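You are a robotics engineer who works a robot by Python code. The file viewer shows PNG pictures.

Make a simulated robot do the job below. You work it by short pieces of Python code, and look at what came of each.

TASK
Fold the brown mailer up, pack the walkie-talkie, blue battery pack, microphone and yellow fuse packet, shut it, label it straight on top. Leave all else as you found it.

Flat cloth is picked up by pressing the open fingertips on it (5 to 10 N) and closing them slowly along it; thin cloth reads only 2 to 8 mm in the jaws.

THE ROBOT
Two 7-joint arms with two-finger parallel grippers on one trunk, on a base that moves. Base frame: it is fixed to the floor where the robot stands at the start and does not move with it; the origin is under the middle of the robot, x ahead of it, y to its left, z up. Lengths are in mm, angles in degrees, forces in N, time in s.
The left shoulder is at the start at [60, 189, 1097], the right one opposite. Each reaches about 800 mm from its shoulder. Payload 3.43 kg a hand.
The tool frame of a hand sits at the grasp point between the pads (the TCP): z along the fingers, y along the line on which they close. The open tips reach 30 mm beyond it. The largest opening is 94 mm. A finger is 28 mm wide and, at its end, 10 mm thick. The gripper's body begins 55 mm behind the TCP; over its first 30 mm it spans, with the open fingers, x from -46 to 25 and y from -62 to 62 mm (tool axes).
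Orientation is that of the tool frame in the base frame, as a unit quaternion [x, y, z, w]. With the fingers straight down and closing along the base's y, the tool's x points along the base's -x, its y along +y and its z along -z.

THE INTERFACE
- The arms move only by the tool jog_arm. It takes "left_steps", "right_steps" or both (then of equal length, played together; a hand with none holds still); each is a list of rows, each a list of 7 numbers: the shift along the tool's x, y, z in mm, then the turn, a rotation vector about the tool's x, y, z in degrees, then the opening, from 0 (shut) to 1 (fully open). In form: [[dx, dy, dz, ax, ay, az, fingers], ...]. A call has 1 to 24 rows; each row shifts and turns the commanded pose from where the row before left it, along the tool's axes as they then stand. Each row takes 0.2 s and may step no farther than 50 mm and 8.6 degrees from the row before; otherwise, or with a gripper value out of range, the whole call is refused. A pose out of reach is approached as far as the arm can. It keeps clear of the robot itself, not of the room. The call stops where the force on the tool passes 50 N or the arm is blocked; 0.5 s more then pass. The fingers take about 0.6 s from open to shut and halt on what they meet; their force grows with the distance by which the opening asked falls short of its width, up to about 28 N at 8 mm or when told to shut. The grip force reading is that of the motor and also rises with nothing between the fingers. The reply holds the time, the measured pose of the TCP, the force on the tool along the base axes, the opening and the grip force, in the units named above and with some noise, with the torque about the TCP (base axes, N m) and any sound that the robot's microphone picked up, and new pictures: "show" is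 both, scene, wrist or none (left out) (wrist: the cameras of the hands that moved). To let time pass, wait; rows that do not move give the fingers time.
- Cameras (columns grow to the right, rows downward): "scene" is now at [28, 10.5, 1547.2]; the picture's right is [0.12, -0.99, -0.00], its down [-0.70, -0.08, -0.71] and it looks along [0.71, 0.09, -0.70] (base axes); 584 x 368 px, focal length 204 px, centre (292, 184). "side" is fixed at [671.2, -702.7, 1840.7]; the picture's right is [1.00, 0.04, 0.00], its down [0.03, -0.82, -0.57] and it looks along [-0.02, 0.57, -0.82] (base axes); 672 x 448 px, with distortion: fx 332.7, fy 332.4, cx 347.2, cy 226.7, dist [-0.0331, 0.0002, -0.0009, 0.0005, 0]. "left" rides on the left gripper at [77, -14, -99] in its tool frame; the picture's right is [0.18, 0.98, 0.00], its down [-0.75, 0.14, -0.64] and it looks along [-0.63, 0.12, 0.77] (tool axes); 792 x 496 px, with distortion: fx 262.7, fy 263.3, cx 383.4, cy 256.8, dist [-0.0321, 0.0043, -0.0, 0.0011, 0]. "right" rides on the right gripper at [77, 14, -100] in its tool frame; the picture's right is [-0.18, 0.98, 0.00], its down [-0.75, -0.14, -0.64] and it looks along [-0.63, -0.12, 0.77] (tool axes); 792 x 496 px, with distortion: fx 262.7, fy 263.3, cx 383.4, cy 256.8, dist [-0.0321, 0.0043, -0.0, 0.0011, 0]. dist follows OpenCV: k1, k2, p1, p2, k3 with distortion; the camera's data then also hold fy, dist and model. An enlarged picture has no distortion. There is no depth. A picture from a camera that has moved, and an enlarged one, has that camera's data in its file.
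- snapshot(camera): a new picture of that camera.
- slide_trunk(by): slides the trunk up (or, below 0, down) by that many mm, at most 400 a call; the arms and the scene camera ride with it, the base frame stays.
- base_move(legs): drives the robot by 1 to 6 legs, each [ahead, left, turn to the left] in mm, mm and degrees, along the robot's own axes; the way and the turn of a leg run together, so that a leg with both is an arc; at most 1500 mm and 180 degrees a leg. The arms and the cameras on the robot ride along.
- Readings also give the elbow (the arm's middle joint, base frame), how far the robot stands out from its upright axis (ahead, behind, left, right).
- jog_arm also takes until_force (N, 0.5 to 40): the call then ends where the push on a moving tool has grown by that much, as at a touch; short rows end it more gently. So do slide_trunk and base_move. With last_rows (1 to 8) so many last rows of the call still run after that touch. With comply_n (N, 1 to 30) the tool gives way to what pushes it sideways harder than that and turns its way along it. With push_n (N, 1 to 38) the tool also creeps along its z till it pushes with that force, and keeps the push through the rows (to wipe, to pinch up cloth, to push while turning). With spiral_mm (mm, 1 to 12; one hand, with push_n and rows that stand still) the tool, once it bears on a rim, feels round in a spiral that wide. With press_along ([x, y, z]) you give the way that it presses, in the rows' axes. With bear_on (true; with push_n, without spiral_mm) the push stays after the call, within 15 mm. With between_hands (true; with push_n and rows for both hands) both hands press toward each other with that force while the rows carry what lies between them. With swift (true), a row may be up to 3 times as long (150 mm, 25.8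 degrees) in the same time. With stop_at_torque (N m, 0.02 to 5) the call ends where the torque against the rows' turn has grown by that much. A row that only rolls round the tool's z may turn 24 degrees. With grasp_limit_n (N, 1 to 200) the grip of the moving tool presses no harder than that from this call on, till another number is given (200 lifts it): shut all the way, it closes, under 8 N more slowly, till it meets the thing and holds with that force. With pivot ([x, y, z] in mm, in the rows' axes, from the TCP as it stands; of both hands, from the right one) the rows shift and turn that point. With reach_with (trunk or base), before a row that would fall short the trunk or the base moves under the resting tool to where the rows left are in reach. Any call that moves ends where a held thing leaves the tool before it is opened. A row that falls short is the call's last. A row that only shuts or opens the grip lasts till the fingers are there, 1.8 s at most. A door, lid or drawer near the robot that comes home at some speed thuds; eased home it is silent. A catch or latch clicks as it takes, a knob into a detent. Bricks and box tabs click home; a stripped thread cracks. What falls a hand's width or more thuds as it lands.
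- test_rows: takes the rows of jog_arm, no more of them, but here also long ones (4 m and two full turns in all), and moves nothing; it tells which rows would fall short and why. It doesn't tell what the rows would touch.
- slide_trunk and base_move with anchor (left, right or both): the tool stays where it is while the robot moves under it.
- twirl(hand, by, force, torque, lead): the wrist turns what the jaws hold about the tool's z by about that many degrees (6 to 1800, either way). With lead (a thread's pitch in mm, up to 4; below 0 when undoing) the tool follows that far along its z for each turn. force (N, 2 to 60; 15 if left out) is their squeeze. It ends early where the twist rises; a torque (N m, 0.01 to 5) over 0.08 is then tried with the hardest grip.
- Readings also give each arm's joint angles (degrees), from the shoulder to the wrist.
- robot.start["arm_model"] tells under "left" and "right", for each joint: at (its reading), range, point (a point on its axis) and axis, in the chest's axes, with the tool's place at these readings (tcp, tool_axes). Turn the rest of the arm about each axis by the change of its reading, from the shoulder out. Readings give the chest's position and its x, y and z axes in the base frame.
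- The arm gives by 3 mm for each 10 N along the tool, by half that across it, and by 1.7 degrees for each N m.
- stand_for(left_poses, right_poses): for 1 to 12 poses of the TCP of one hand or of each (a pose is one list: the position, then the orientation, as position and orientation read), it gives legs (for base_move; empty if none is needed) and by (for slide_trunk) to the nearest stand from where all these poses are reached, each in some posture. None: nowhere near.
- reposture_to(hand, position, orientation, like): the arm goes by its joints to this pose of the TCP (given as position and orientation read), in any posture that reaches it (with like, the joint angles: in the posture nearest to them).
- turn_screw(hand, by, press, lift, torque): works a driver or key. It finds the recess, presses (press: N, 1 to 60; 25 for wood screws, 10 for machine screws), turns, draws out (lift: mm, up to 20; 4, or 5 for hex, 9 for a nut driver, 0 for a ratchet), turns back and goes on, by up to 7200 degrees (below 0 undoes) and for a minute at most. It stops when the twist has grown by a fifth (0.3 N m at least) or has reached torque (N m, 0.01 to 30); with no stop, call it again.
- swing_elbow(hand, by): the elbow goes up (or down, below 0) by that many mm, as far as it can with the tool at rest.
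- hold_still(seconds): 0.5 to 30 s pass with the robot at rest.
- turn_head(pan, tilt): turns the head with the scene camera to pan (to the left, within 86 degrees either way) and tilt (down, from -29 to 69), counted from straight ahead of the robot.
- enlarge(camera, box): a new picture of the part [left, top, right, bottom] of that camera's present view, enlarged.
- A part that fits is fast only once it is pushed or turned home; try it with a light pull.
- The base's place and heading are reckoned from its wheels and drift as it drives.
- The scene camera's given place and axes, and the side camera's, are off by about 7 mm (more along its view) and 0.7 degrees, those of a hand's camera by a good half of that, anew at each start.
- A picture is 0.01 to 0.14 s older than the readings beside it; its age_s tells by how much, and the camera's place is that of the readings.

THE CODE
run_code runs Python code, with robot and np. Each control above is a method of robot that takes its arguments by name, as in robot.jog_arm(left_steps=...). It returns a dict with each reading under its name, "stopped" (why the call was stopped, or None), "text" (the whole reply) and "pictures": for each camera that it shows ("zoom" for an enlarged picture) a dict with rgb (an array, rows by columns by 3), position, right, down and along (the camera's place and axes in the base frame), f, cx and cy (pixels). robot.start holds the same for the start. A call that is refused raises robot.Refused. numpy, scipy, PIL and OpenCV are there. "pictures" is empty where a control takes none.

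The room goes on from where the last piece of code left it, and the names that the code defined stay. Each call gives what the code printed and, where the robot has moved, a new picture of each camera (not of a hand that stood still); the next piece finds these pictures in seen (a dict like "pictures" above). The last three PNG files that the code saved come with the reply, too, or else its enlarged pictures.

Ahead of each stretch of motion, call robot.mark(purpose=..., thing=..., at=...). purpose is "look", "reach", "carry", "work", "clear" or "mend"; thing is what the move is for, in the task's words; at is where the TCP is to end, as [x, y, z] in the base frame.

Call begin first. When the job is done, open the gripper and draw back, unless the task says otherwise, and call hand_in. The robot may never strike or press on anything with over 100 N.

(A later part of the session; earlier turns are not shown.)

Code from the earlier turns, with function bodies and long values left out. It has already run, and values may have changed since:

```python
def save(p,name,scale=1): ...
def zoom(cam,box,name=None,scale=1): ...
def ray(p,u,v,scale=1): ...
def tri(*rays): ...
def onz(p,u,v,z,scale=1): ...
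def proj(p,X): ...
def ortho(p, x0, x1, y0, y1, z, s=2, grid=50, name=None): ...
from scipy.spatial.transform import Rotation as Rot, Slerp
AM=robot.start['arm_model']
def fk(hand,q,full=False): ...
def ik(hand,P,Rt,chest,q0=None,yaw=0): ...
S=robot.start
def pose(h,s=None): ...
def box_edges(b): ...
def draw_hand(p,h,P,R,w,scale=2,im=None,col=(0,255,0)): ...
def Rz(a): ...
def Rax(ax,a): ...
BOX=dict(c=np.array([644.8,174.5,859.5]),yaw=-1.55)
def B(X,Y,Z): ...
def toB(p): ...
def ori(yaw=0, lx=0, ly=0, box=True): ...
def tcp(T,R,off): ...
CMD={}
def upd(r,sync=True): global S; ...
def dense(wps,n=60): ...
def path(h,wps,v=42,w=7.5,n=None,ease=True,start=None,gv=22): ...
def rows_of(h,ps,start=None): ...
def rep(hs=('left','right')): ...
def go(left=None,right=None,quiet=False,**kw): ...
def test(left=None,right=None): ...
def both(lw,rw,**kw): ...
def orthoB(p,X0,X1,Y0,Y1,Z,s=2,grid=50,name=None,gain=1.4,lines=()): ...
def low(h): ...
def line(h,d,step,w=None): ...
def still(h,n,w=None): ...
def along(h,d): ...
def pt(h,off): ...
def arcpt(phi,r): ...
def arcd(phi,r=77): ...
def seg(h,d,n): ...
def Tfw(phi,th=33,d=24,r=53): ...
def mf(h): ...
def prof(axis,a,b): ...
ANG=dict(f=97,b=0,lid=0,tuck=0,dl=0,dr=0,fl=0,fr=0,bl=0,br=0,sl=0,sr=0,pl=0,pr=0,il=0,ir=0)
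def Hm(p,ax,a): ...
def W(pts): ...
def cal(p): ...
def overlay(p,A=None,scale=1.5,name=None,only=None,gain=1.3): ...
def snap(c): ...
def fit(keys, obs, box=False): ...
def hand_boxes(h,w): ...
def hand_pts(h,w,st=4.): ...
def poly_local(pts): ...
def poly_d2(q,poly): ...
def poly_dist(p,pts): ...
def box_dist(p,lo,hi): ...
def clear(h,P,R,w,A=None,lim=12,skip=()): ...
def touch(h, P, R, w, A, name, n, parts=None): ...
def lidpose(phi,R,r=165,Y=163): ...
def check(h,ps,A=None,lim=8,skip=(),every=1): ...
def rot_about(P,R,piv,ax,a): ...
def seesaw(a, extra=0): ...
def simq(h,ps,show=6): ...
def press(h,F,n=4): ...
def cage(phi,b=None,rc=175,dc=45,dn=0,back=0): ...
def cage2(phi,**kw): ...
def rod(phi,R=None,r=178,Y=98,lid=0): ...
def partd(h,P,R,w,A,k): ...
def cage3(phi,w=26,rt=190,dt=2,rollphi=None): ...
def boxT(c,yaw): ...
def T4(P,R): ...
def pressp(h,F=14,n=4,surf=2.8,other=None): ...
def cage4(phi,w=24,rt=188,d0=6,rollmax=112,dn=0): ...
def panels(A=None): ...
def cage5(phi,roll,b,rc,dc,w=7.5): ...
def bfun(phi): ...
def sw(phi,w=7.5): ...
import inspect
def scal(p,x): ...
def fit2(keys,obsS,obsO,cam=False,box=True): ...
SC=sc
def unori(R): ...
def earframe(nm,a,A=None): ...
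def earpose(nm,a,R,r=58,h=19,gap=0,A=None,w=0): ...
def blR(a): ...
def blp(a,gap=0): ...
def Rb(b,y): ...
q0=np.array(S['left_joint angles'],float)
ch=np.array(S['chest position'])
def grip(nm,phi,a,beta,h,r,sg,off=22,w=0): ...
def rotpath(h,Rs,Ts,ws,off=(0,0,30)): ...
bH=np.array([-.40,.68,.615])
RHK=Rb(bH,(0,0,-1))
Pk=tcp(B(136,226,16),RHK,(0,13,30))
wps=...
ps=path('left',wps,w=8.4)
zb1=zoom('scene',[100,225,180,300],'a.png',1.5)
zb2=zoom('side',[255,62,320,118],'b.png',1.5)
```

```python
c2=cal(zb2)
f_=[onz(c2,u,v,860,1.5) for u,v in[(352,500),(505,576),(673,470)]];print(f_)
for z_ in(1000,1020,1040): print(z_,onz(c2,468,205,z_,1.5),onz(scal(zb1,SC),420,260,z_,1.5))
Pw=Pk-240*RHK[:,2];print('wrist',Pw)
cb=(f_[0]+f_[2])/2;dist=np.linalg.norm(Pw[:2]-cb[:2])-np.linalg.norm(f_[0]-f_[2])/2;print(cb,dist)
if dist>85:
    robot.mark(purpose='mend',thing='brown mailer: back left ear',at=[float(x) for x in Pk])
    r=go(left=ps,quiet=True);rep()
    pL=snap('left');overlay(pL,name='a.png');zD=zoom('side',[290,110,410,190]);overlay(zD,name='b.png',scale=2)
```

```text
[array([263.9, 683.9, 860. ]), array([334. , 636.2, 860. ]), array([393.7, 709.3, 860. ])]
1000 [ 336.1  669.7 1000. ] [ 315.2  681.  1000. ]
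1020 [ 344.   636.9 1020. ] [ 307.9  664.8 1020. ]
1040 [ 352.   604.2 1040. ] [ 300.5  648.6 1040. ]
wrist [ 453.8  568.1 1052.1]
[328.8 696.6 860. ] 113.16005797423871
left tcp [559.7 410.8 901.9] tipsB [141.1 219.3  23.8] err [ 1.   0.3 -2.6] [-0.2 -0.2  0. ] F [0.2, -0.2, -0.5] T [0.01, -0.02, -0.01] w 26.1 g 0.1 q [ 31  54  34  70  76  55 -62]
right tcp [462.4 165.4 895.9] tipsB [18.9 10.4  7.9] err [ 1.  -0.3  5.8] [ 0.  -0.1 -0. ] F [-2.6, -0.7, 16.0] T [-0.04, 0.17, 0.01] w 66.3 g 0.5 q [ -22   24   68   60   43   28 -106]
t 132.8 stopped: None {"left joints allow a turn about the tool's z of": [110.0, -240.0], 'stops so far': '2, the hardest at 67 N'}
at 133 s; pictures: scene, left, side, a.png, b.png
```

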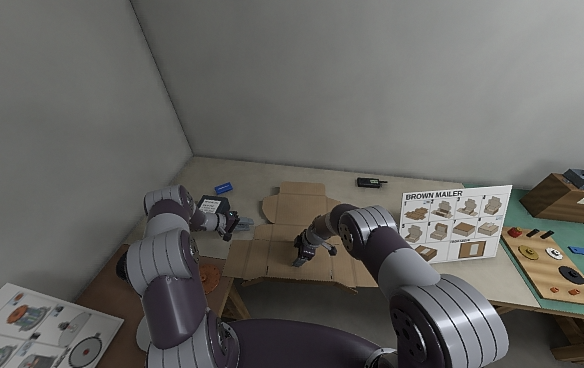

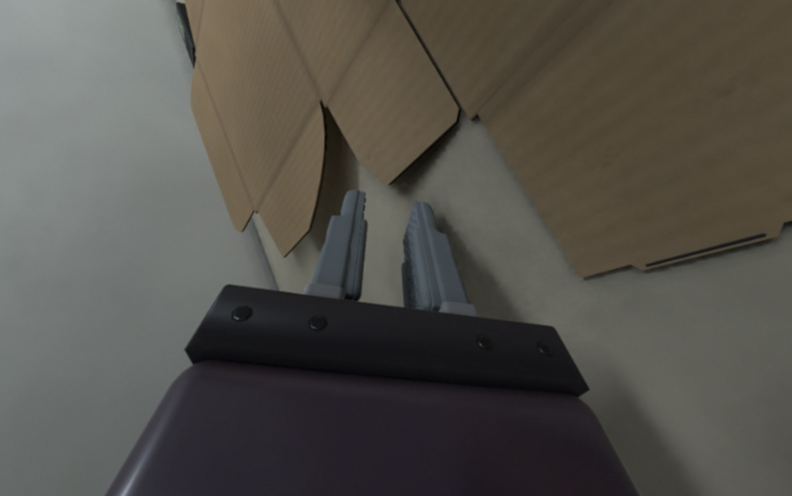

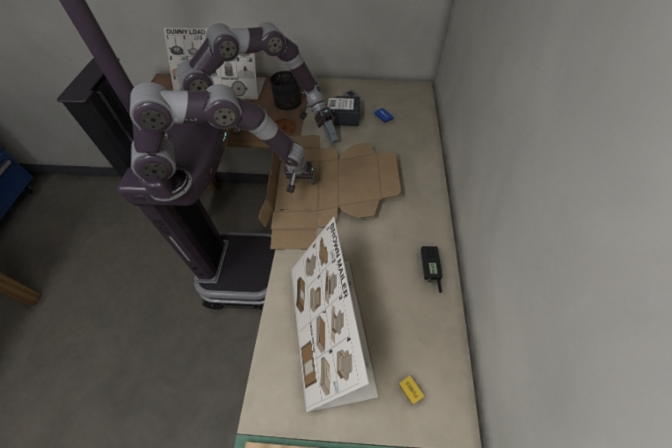

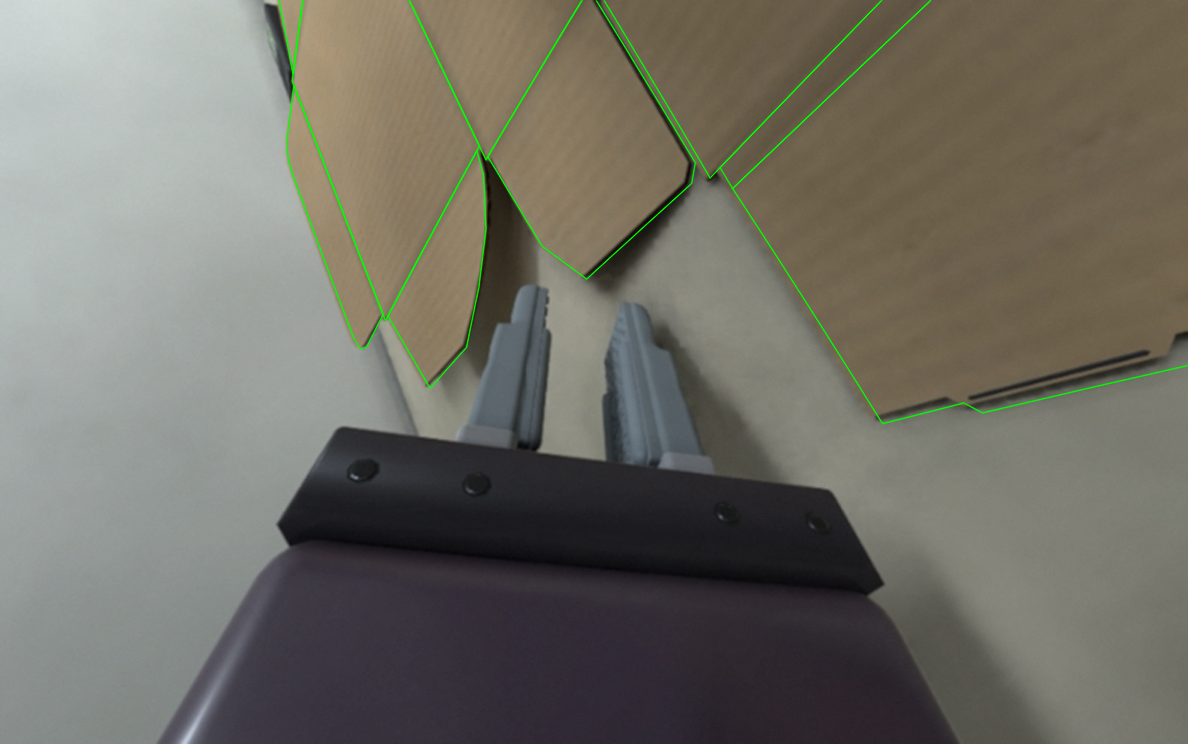

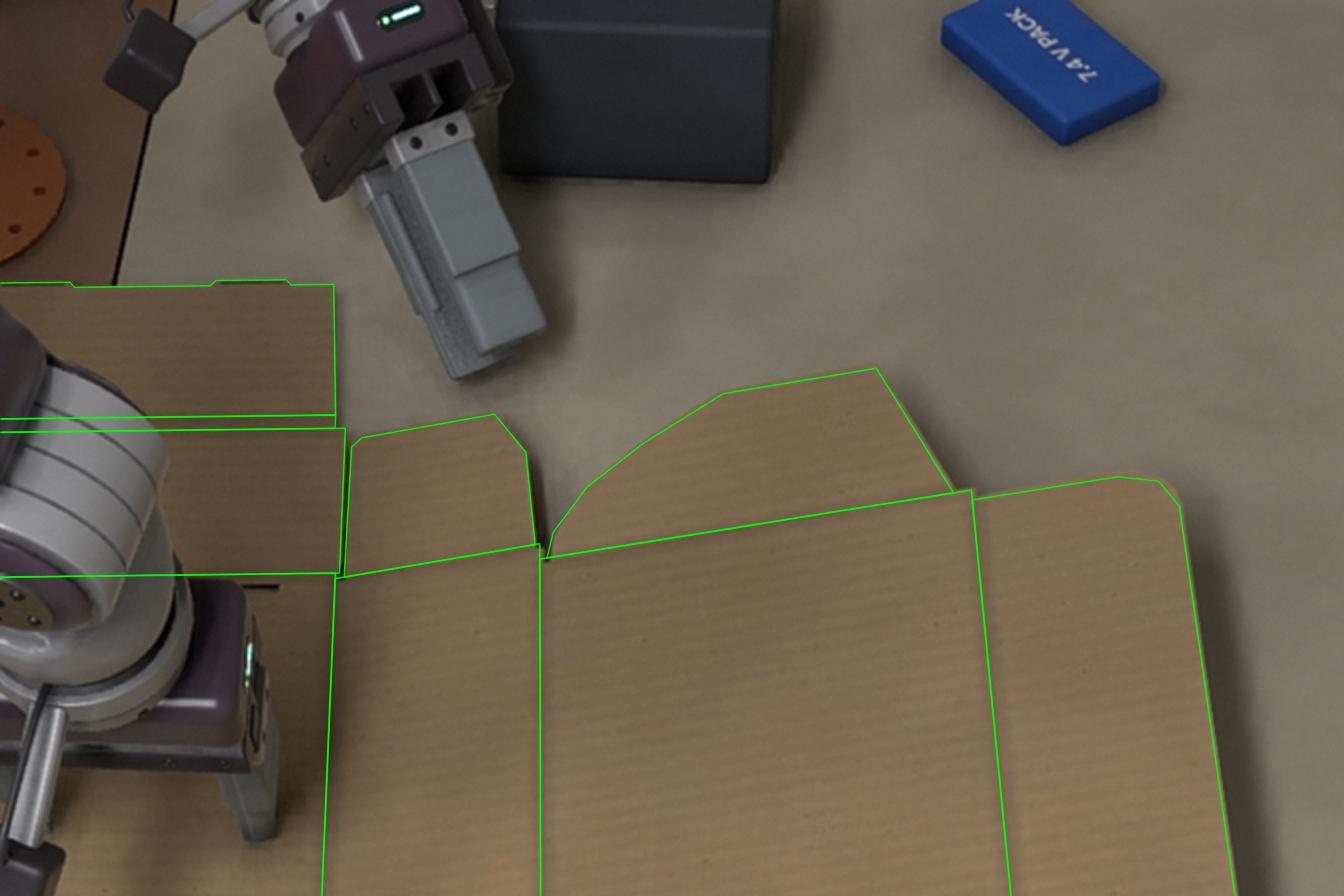

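```python
z4=zoom('left',[300,70,500,240],'a.png',1.5);z5=zoom('side',[315,135,355,165],'b.png',1.5);z6=zoom('scene',[245,215,285,245],'c.png',1.5)
print(pt('left',(0,13,30)),low('left')-859.8)
```

```text
[137.1 226.1  13.5] 5.515882410002973
at 133 s; pictures: a.png, b.png, c.png
```

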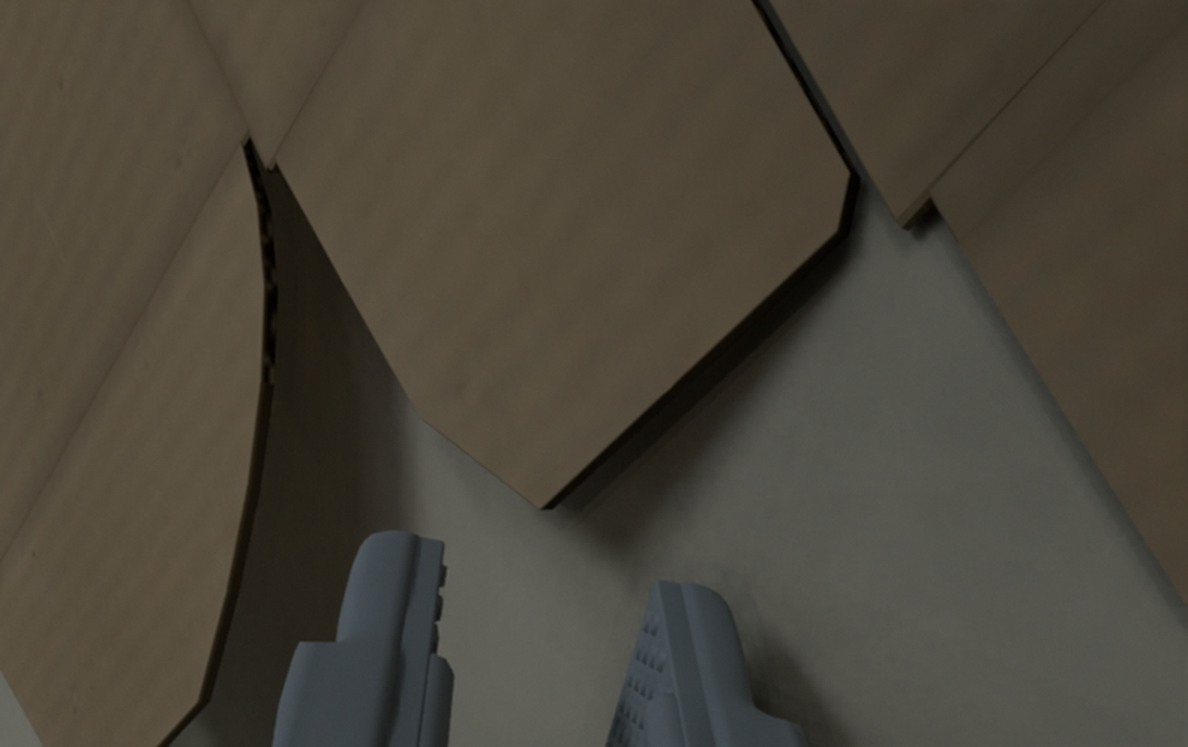

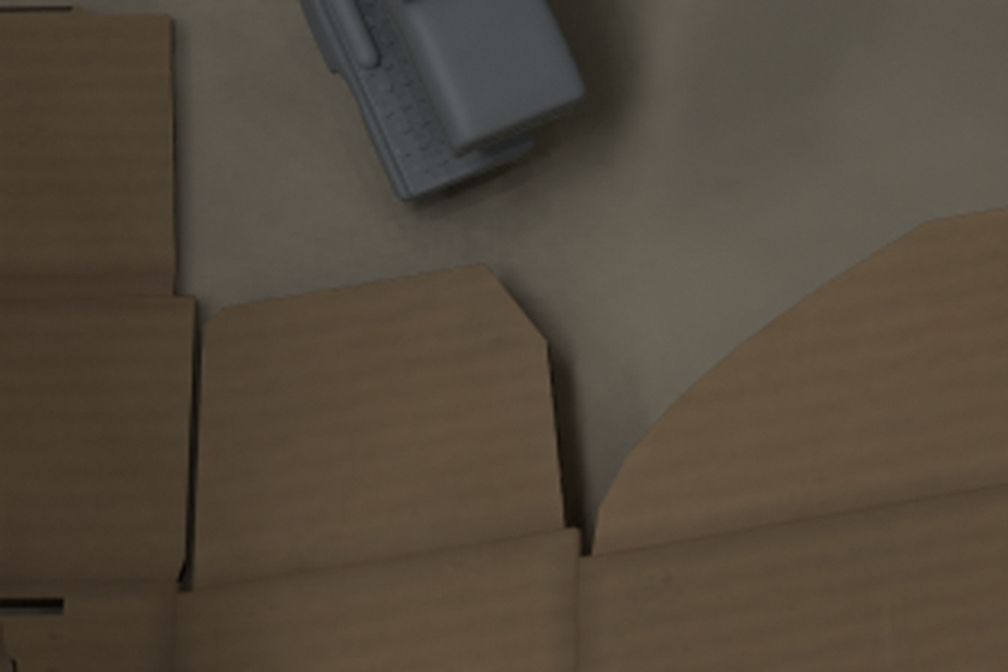

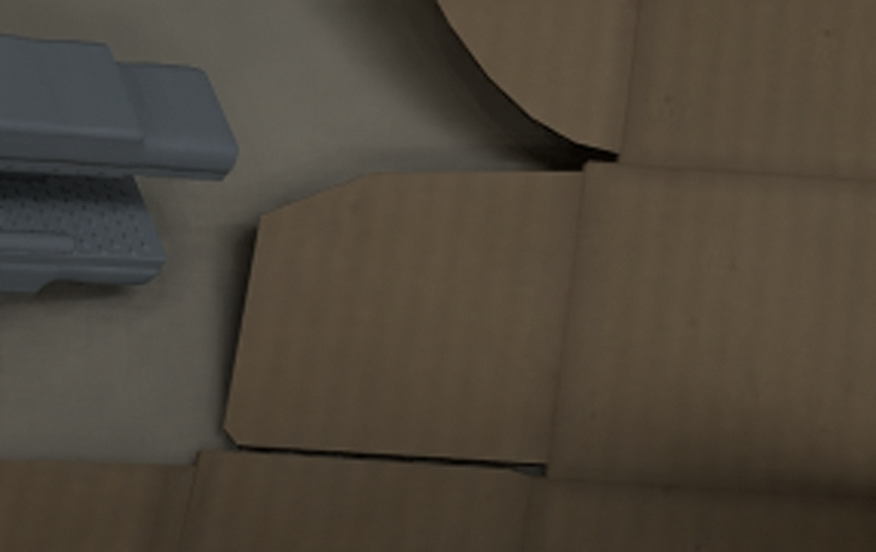

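```python
for n,(a4,a5,a6) in dict(side=((899,220),(196,297),(197,452)),ear3=((540,508),(485,264),(259,215)),ear2=((417,413),(547,340),(367,174)),ear4=((838,232),(220,307),(224,428)),pad=((659,580),(403,197),(166,260))).items():
    x,e=tri(ray(z4,*a4,1.5),ray(cal(z5),*a5,1.5),ray(scal(z6,SC),*a6,1.5));x2,e2=tri(ray(z4,*a4,1.5),ray(cal(z5),*a5,1.5));print(n,toB(x),e,toB(x2))
print(pt('left',(14,13,30)),pt('left',(12.5,13,30)))
```

```text
side [ 83.1 207.2   0.8] [1.6, 0.6, 2.0] [ 84.  206.3   1.5]
ear3 [140.3 202.7  12.3] [0.9, 0.9, 1.5] [141.1 202.   12.7]
ear2 [152.2 178.   15.1] [1.1, 1.2, 1.7] [153.2 177.   15.6]
ear4 [ 88.6 202.6   2. ] [1.4, 0.1, 1.5] [ 89.2 202.5   2.6]
pad [125.1 222.4  13. ] [1.2, 0.6, 0.9] [125.5 222.   13.2]
[125.  219.   13.5] [126.3 219.8  13.5]
at 133 s; pictures: none, as the robot has not moved
```

```python
def lowest(P,R,w): return (np.array([[x,y,30] for x in(-14,14) for y in(-w/2-10,w/2+10)])@R.T+P)[:,2].min()-BOX['c'][2]
bn=bH/np.linalg.norm(bH)
def alignR(phi,b=bn):
    s,c=np.sin(np.radians(phi)),np.cos(np.radians(phi));u=np.array([c,0,s]);n=np.array([-s,0,c])
    a=np.degrees(np.arctan2(b@n,b[1]));be=np.degrees(np.arccos(b@u));return grip('bl',phi,a,be,50,60,-1)[1],a,be
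def edgepose(phi,a,R,w,h=52,D=19):
    o,u,d,n=earframe('bl',a,{'b':phi});E=o+h*u+77.5*d-1.4*n
    return tcp(B(*E),R,(0,w/2,30-D)),R,w
for phi in(22,25,28,31):
    R,a_,be=alignR(phi);p=edgepose(phi,0,R,26);print(phi,round(a_),round(be),lowest(*p).round(1),toB(p[0]+R@[14,13,30]),toB(p[0]+R@[-14,13,30]))
phiH=27;RA,aH,beH=alignR(phiH)
eL=pose('left')[0]-CMD['left'][0];print(eL)
def slerp(Ra,Rb_,t): return Ra@Rot.from_rotvec(Rot.from_matrix(Ra.T@Rb_).as_rotvec()*t).as_matrix()
R1=slerp(RHK,RA,0.3);P1=tcp(B(137,206,8),R1,(14,13,30));P1[2]-=lowest(P1,R1,26)-0.3
R2=slerp(RHK,RA,0.45);P2=tcp(B(133,199,8),R2,(14,13,30));P2[2]-=lowest(P2,R2,26)-0.3
P3=edgepose(phiH,0,RA,26)[0]
print(toB(P1+R1@[14,13,30]),toB(P1+R1@[-14,13,30]),lowest(P3,RA,26))
ps=path('left',[(P1-eL,R1,26),(P2-eL,R2,26),(P3-eL,RA,26)],v=8,w=6,ease=False);print(len(ps))
check('left',ps,lim=20,skip=('bl',));simq('left',ps,3);test(left=ps)
```

```text
22 47 98 -5.0 [125.5 188.9   1.4] [150.2 191.6  14.4]
25 47 96 -2.6 [124.6 189.3   3.6] [149.  191.3  17.3]
28 47 94 -0.3 [123.6 189.7   5.8] [147.7 190.9  20. ]
31 47 91 2.0 [122.5 190.    7.9] [146.2 190.5  22.7]
[ 1.   0.3 -2.6]
[137. 206.   8.] [162.4 216.8  12.6] -1.0374532439249151
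8
left 8 rows; near: {'table': (1.4, 'tip+', 6), 'disp': (17.8, 'body', 0)}
    0 [ 31  54  33  71  77  54 -67   0]
    4 [ 28  51  38  70  80  53 -87   0]
    7 [  27   48   43   70   82   52 -105    0]
    max step [1.  1.4 1.7 0.9 1.1 0.4 6.2] max err 0.0
every row is in reach
at 133 s; pictures: scene, side
```

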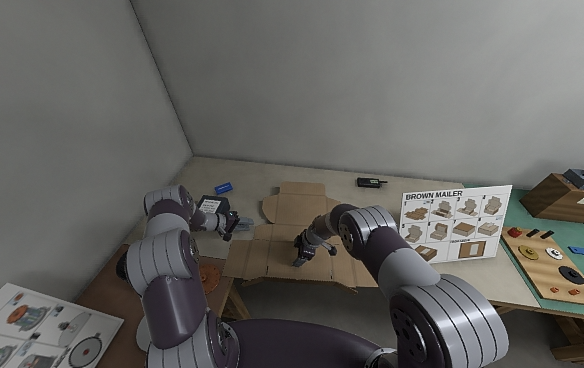

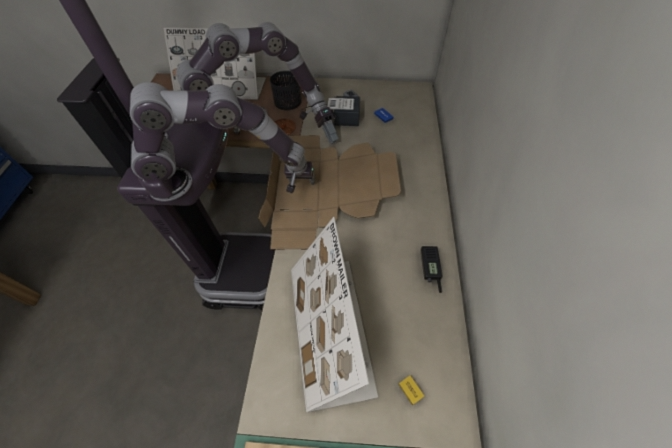

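```python
phiH=31;RA,aH,beH=alignR(phiH);P3=edgepose(phiH,0,RA,26)[0]
ps=path('left',[(P1-eL,R1,26),(P2-eL,R2,26),(P3-eL,RA,26)],v=8,w=6,ease=False)
robot.mark(purpose='mend',thing='brown mailer: back left ear',at=[float(x) for x in P3])
keepR=CMD['right']
r=go(left=ps,quiet=True,until_force=7);rep()
ANG.update(b=phiH)
z4=zoom('left',[280,60,520,300]);overlay(z4,name='a.png');z5=zoom('side',[305,120,375,175]);overlay(z5,name='b.png')
```

```text
left tcp [550.  371.4 902.6] tipsB [129.2 180.5  24.4] err [ 0.3  0.  -1.1] [-0.  -0.1  0. ] F [-0.4, 1.3, -0.1] T [0.06, -0.02, 0.05] w 26.1 g 1.2 q [  27   45   46   68   81   52 -107]
right tcp [462.4 165.4 895.9] tipsB [18.9 10.4  7.9] err [ 1.  -0.3  5.8] [ 0.  -0.1 -0. ] F [-3.6, -0.9, 15.4] T [-0.04, 0.14, -0.01] w 66.3 g 0.1 q [ -22   24   67   60   43   28 -106]
t 135.3 stopped: None {"left joints allow a turn about the tool's z of": [80.0, -290.0], 'stops so far': '2, the hardest at 67 N'}
at 135 s; pictures: scene, left, side, a.png, b.png
```

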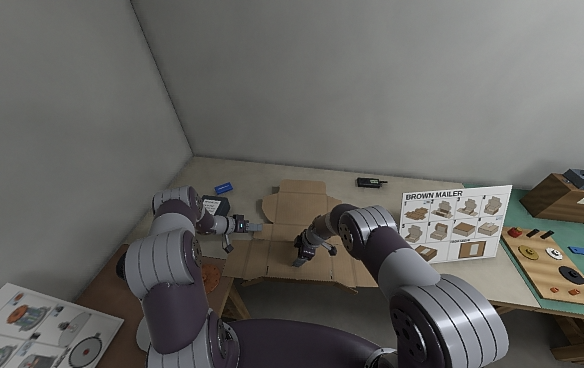

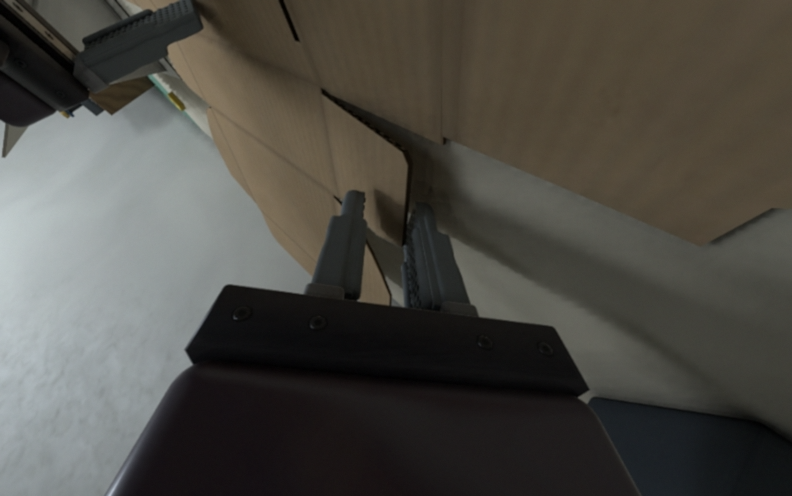

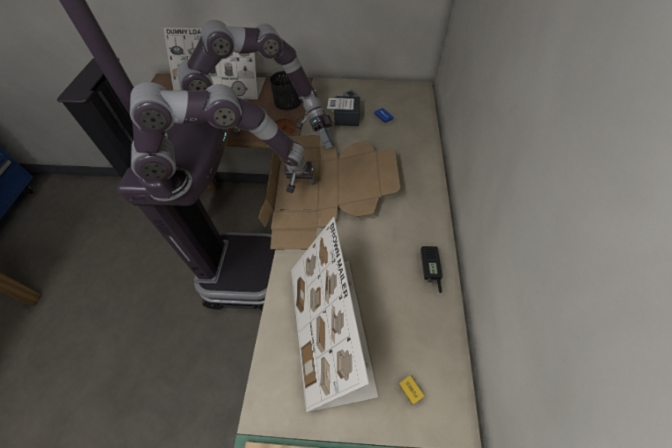

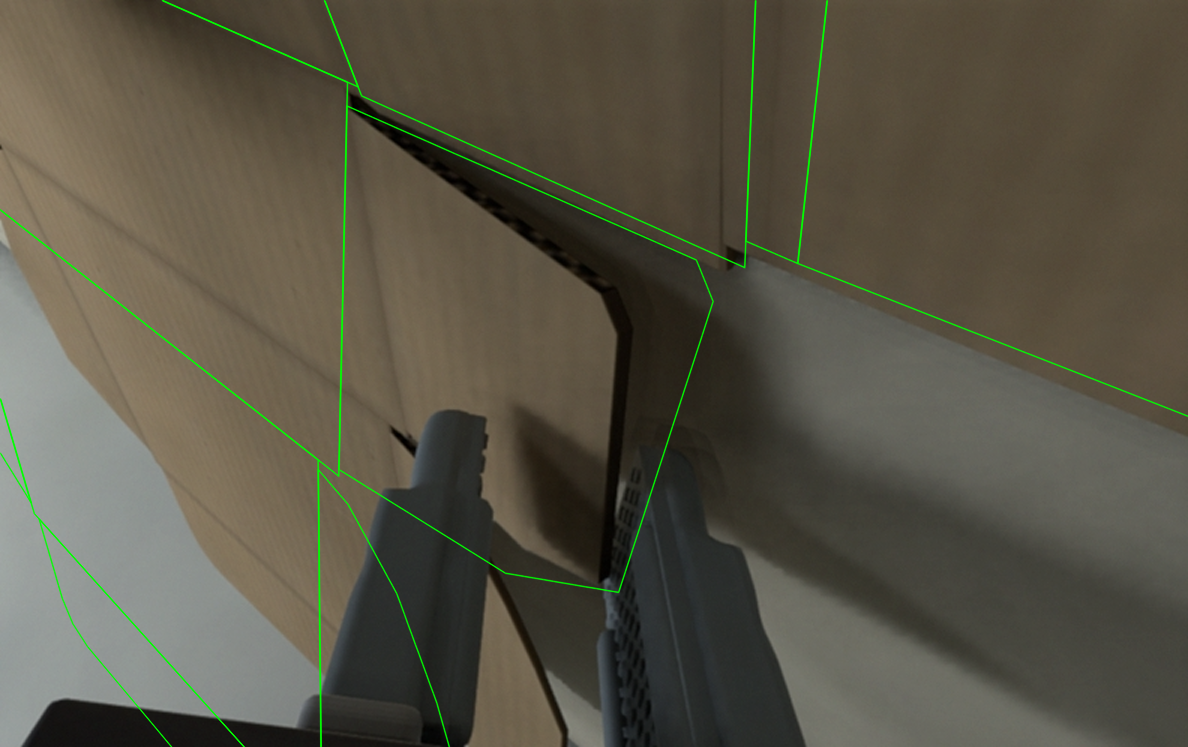

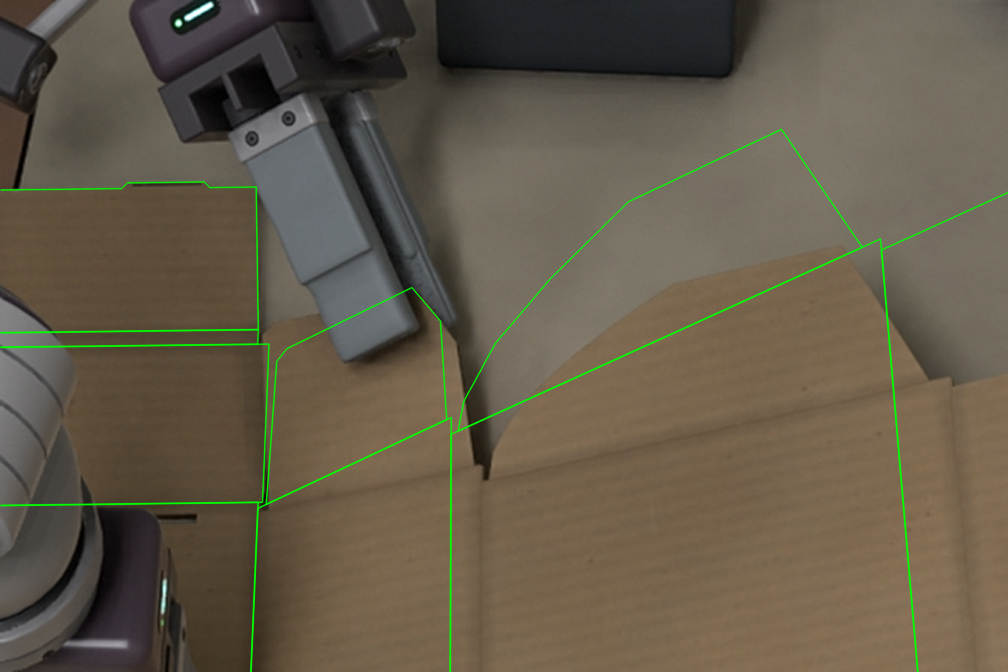

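```python
ANG.update(b=14,bl=10)
a,nb,_=fit2(['b','bl'],[],[(z5,1.5,'b',2,(482,466)),(z5,1.5,'bl',2,(458,342)),(z5,1.5,'dl',5,(843,245)),(z5,1.5,'lid',2,(950,378)),(z4,1.5,'bl',3,(604,583)),(z4,1.5,'bl',4,(624,330)),(z4,1.5,'bl',5,(608,289)),(z4,1.5,'b',2,(390,428)),(z4,1.5,'sl',2,(727,266))],box=False)
ANG.update(a)
def intool(h,nm,A=None,PR=None):
    P,R=pose(h) if PR is None else PR;return (W(panels(A)[nm])-P)@R
print(intool('left','bl').round(1))
def earR(phi,a,beta): return grip('bl',phi,a,beta,50,60,-1)[1]
# fold the ear on the lower pad, then pinch near its corner
keys=[(16,20,47,97,24,22),(17,32,50,98,20,17),(18,44,54,98,19,11),(19,56,58,97,19,6),(20,66,66,96,19,0),(20,76,76,94,19,0)]
ps=[]
for phi,a_,aR,be,D,w in keys:
    R=earR(phi,aR,be);P,R,_=edgepose(phi,a_,R,max(w,2.8),h=53,D=min(D,19));ps.append((P,R,w))
    print(a_,lowest(P,R,w).round(1),clear('left',P,R,max(w,2.8),{'b':phi,'bl':a_},lim=12),intool('left','bl',{'b':phi,'bl':a_},(P,R))[3].round(1))
ps=path('left',ps,v=12,w=6,ease=False);print(len(ps),[round(p[2]) for p in ps]);simq('left',ps,6)
```

```text
{'b': 15.6, 'bl': 10.5} [0. 0. 0.] res [-1.7 -2.3 -1.9 -1.5 -0.7  1.6 -1.7  0.   0.8  2.4  1.5  1.4  1.2  1.   4.8  3.7  2.5  0.2]
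[[ 50.3 -42.9  63. ]
 [-19.7 -29.7  79.1]
 [-19.5   1.   36.6]
 [ -9.3  14.   13.8]
 [ 41.    4.5   2.2]
 [ 45.1   1.2   4.7]]
20 16.0 {'bl': (-0.1, 'tip+')} [-7.   9.8 11.1]
32 30.4 {'bl': (-0.1, 'tip+')} [-7.   7.2 11.5]
44 43.0 {'bl': (-0.0, 'tip+')} [-7.   4.1 11.6]
56 53.4 {'bl': (-0.0, 'tip+')} [-7.   1.6 11.7]
66 60.7 {'bl': (-0.0, 'tip-')} [-7.   0.  11.6]
76 65.4 {'bl': (-0.0, 'tip+')} [-7.   0.  11.4]
9 [24, 22, 18, 14, 9, 5, 1, 0, 0]
    0 [ 27  46  44  70  77  52 -98   0]
    2 [ 25  41  43  74  77  48 -92   0]
    3 [ 23  36  45  77  80  45 -94   0]
    5 [ 19  28  49  83  85  37 -97   0]
    6 [ 15  23  51  85  90  30 -99   0]
    8 [  6  18  50  89  93  15 -95   0]
    max step [4.5 5.  3.  3.3 4.4 7.5 9.4] max err 0.0
at 135 s; pictures: none, as the robot has not moved
```

```python
wl=[26,22,22,17,12,8,4,0,0]
ps=[(P,R,w) for (P,R,_),w in zip(ps,wl)]
ps+= [grip('bl',21,a_,be,53,68,-1,off=20.5) for a_,be in[(82,92),(88,89)]]
robot.mark(purpose='work',thing='brown mailer: back left ear',at=[float(x) for x in ps[-1][0]])
r=go(left=ps,quiet=True,grasp_limit_n=14);rep()
ANG.update(b=21,bl=88)
z4=zoom('left',[280,60,520,300]);overlay(z4,name='a.png');z5=zoom('side',[300,110,380,175]);overlay(z5,name='b.png')
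```

```text
left tcp [537.2 297.3 962.6] tipsB [110.7 126.5  74.7] err [ 0.7 -1.1 -0.3] [-0.2 -0.3 -0. ] F [3.8, -3.2, -2.6] T [-0.25, -0.31, 0.01] w 2.3 g 15.1 q [ -4  29  28 102  90   0 -83]
right tcp [462.3 165.3 895.9] tipsB [18.8 10.4  8. ] err [ 0.9 -0.4  5.8] [ 0.3 -0.1  0.1] F [-4.8, 2.4, 15.9] T [0.0, 0.2, 0.05] w 66.3 g 0.0 q [ -23   23   68   60   44   28 -106]
t 137.9 stopped: None {"left joints allow a turn about the tool's z of": [340.0, -330.0], 'stops so far': '2, the hardest at 67 N'}
at 138 s; pictures: scene, left, side, a.png, b.png
```

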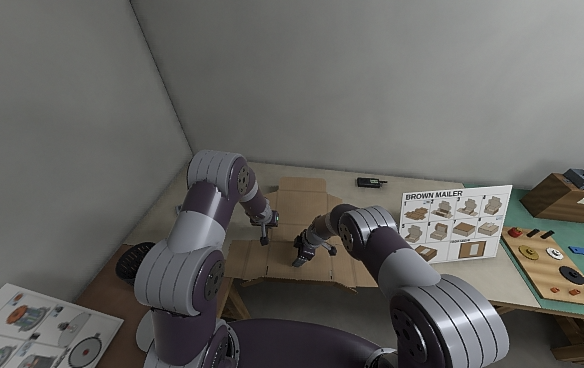

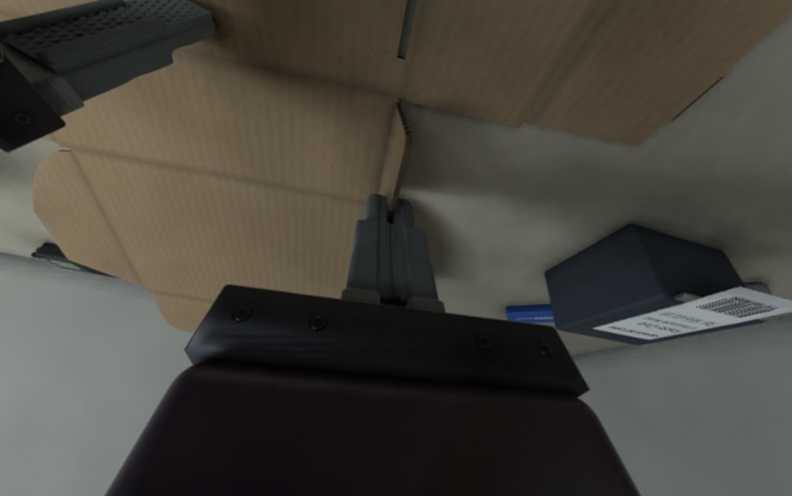

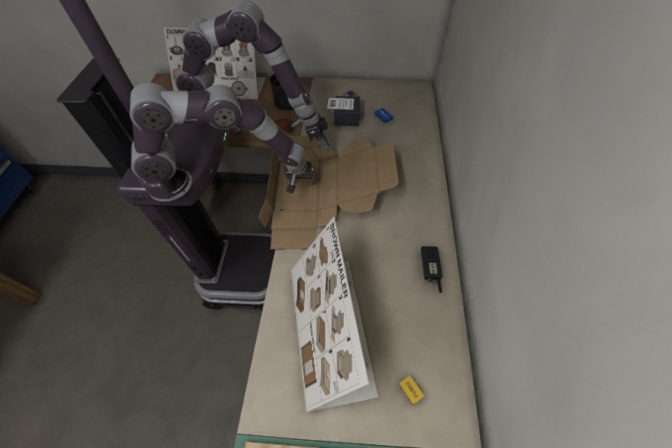

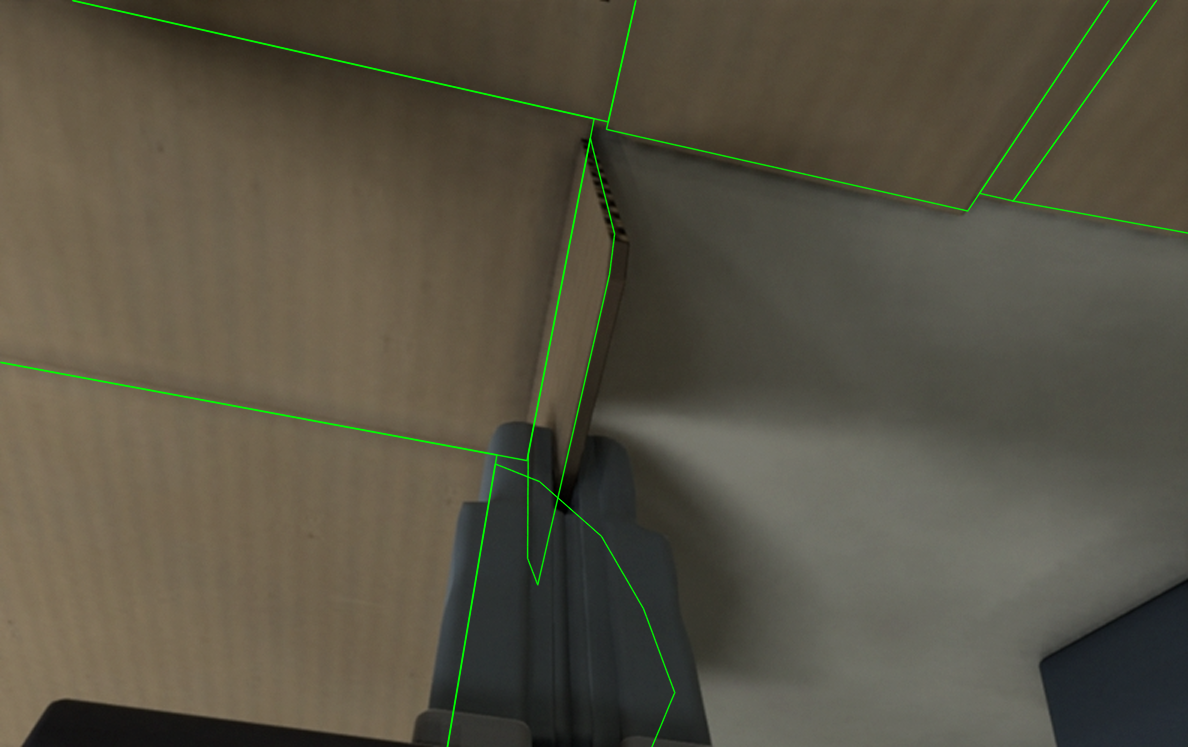

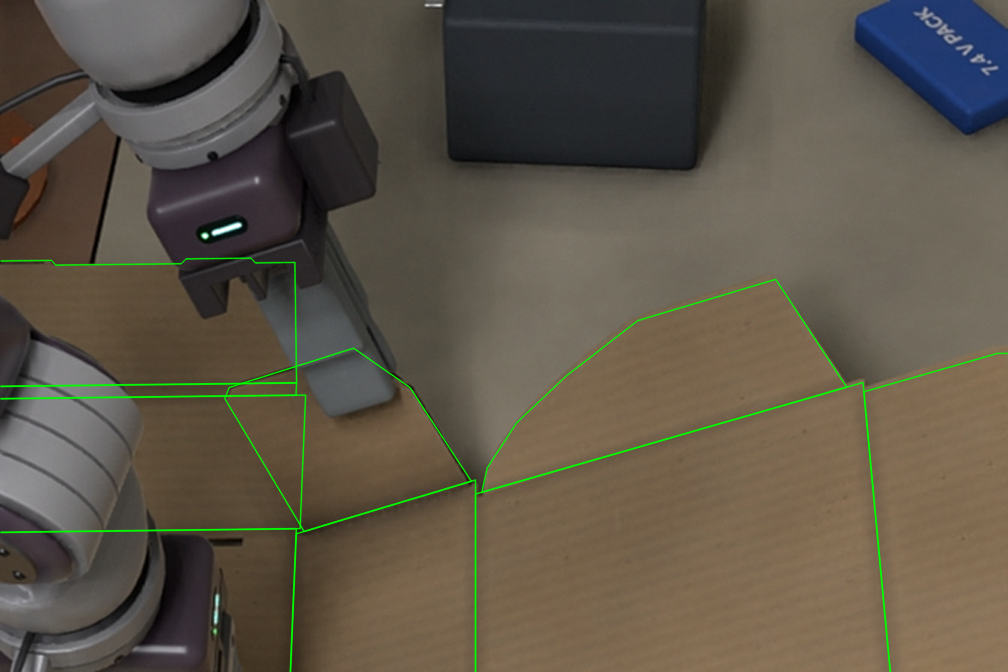

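```python
def gp(phi,a_,be=None,w=0): return grip('bl',phi,a_,110-phi if be is None else be,53,68,-1,off=20.5,w=w)
sch=[(25,89),(31,90),(38,91),(45,93),(52,95),(59,97),(66,100),(72,103),(78,106),(83,109),(87,112),(89,114)]
ps=[gp(p,a_) for p,a_ in sch]
simq('left',ps,12);check('left',ps,[{'b':p,'bl':a_,'lid':4} for p,a_ in sch],lim=15,skip=('bl',));test(left=ps)
print(clear('right',*pose('right'),66,{'b':91,'lid':4,'bl':115},lim=20))
def handgap(PL,PR):
    from scipy.spatial import cKDTree
    a=np.vstack([p@PL[1].T+PL[0] for p in hand_pts('left',PL[2],6.).values()]);b=np.vstack([p@PR[1].T+PR[0] for p in hand_pts('right',PR[2],6.).values()])
    return round(float(cKDTree(a).query(b)[0].min()),1)
print([handgap(p,(*pose('right'),66)) for p in ps[::3]+ps[-1:]])
```

```text
0 [ -4  28  28 104  90  -2 -83   0]
    1 [ -5  25  32 103  90  -3 -82   0]
    2 [ -6  21  37 102  89  -4 -80   0]
    3 [ -8  19  40 102  90  -7 -77   0]
    4 [-10  16  44 102  90  -9 -74   0]
    5 [-12  14  47 101  90 -10 -71   0]
    6 [-14  13  50 100  91 -12 -67   0]
    7 [-16  12  52  99  93 -14 -64   0]
    8 [-17  12  54  98  94 -14 -60   0]
    9 [-18  11  57  97  95 -15 -57   0]
    10 [-19  11  58  95  96 -15 -54   0]
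    11 [-19  11  59  95  97 -15 -52   0]
    max step [2.1 3.7 4.8 1.4 1.3 2.4 3.7] max err 0.0
left 12 rows; near: {}
every row is in reach
{'base': (0.3, 'tip+'), 'table': (2.9, 'tip+'), 'b': (12.8, 'root-'), 'lid': (7.1, 'body'), 'tuck': (10.6, 'wrist')}
[69.6, 57.6, 37.6, 20.2, 13.2]
at 138 s; pictures: scene, side
```

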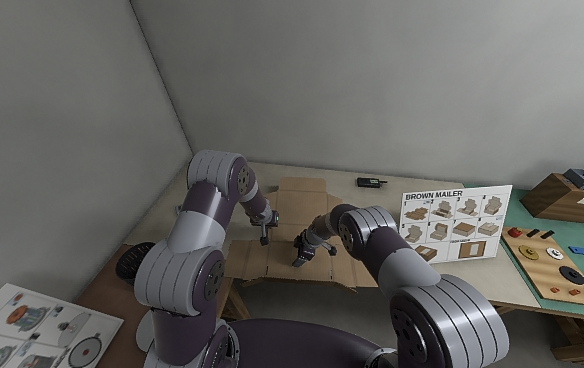

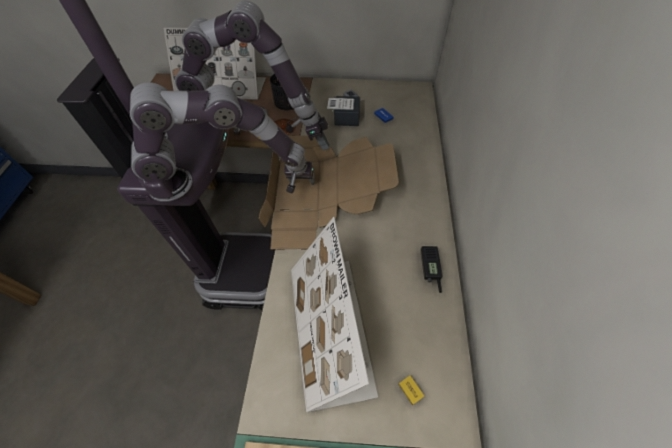

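```python
sch=[(24,89),(30,90),(37,90),(44,91),(51,92),(58,94),(65,96),(72,98),(78,100),(83,103),(87,105),(89,106)]
ps=[gp(p,a_) for p,a_ in sch]
robot.mark(purpose='work',thing='brown mailer: back wall',at=[float(x) for x in ps[-1][0]])
r=go(left=ps,quiet=True);rep()
ANG.update(b=89,bl=106,lid=4)
pL=snap('left');overlay(pL,name='a.png');z5=zoom('side',[250,90,380,250]);overlay(z5,name='b.png',scale=2);pR=snap('right');overlay(pR,name='c.png')
```

```text
left tcp [450.4 267.8 938.7] tipsB [ 22.1 106.2  50.9] err [ 1.7 -1.8  4.1] [ 0.6 -0.6 -0.7] F [2.5, -2.5, 5.9] T [0.28, -0.27, -0.32] w 2.8 g 13.7 q [-16   3  66  93  95 -12 -62]
right tcp [462.2 165.3 895.9] tipsB [18.7 10.4  8. ] err [ 0.8 -0.4  5.8] [ 0.4 -0.1  0.1] F [-2.9, 3.9, 15.2] T [0.09, 0.17, 0.0] w 66.3 g 0.5 q [ -22   23   67   60   43   28 -105]
t 140.7 stopped: None {"left joints allow a turn about the tool's z of": [160.0, -280.0], 'stops so far': '2, the hardest at 67 N'}
at 141 s; pictures: scene, left, side, a.png, b.png, c.png
```

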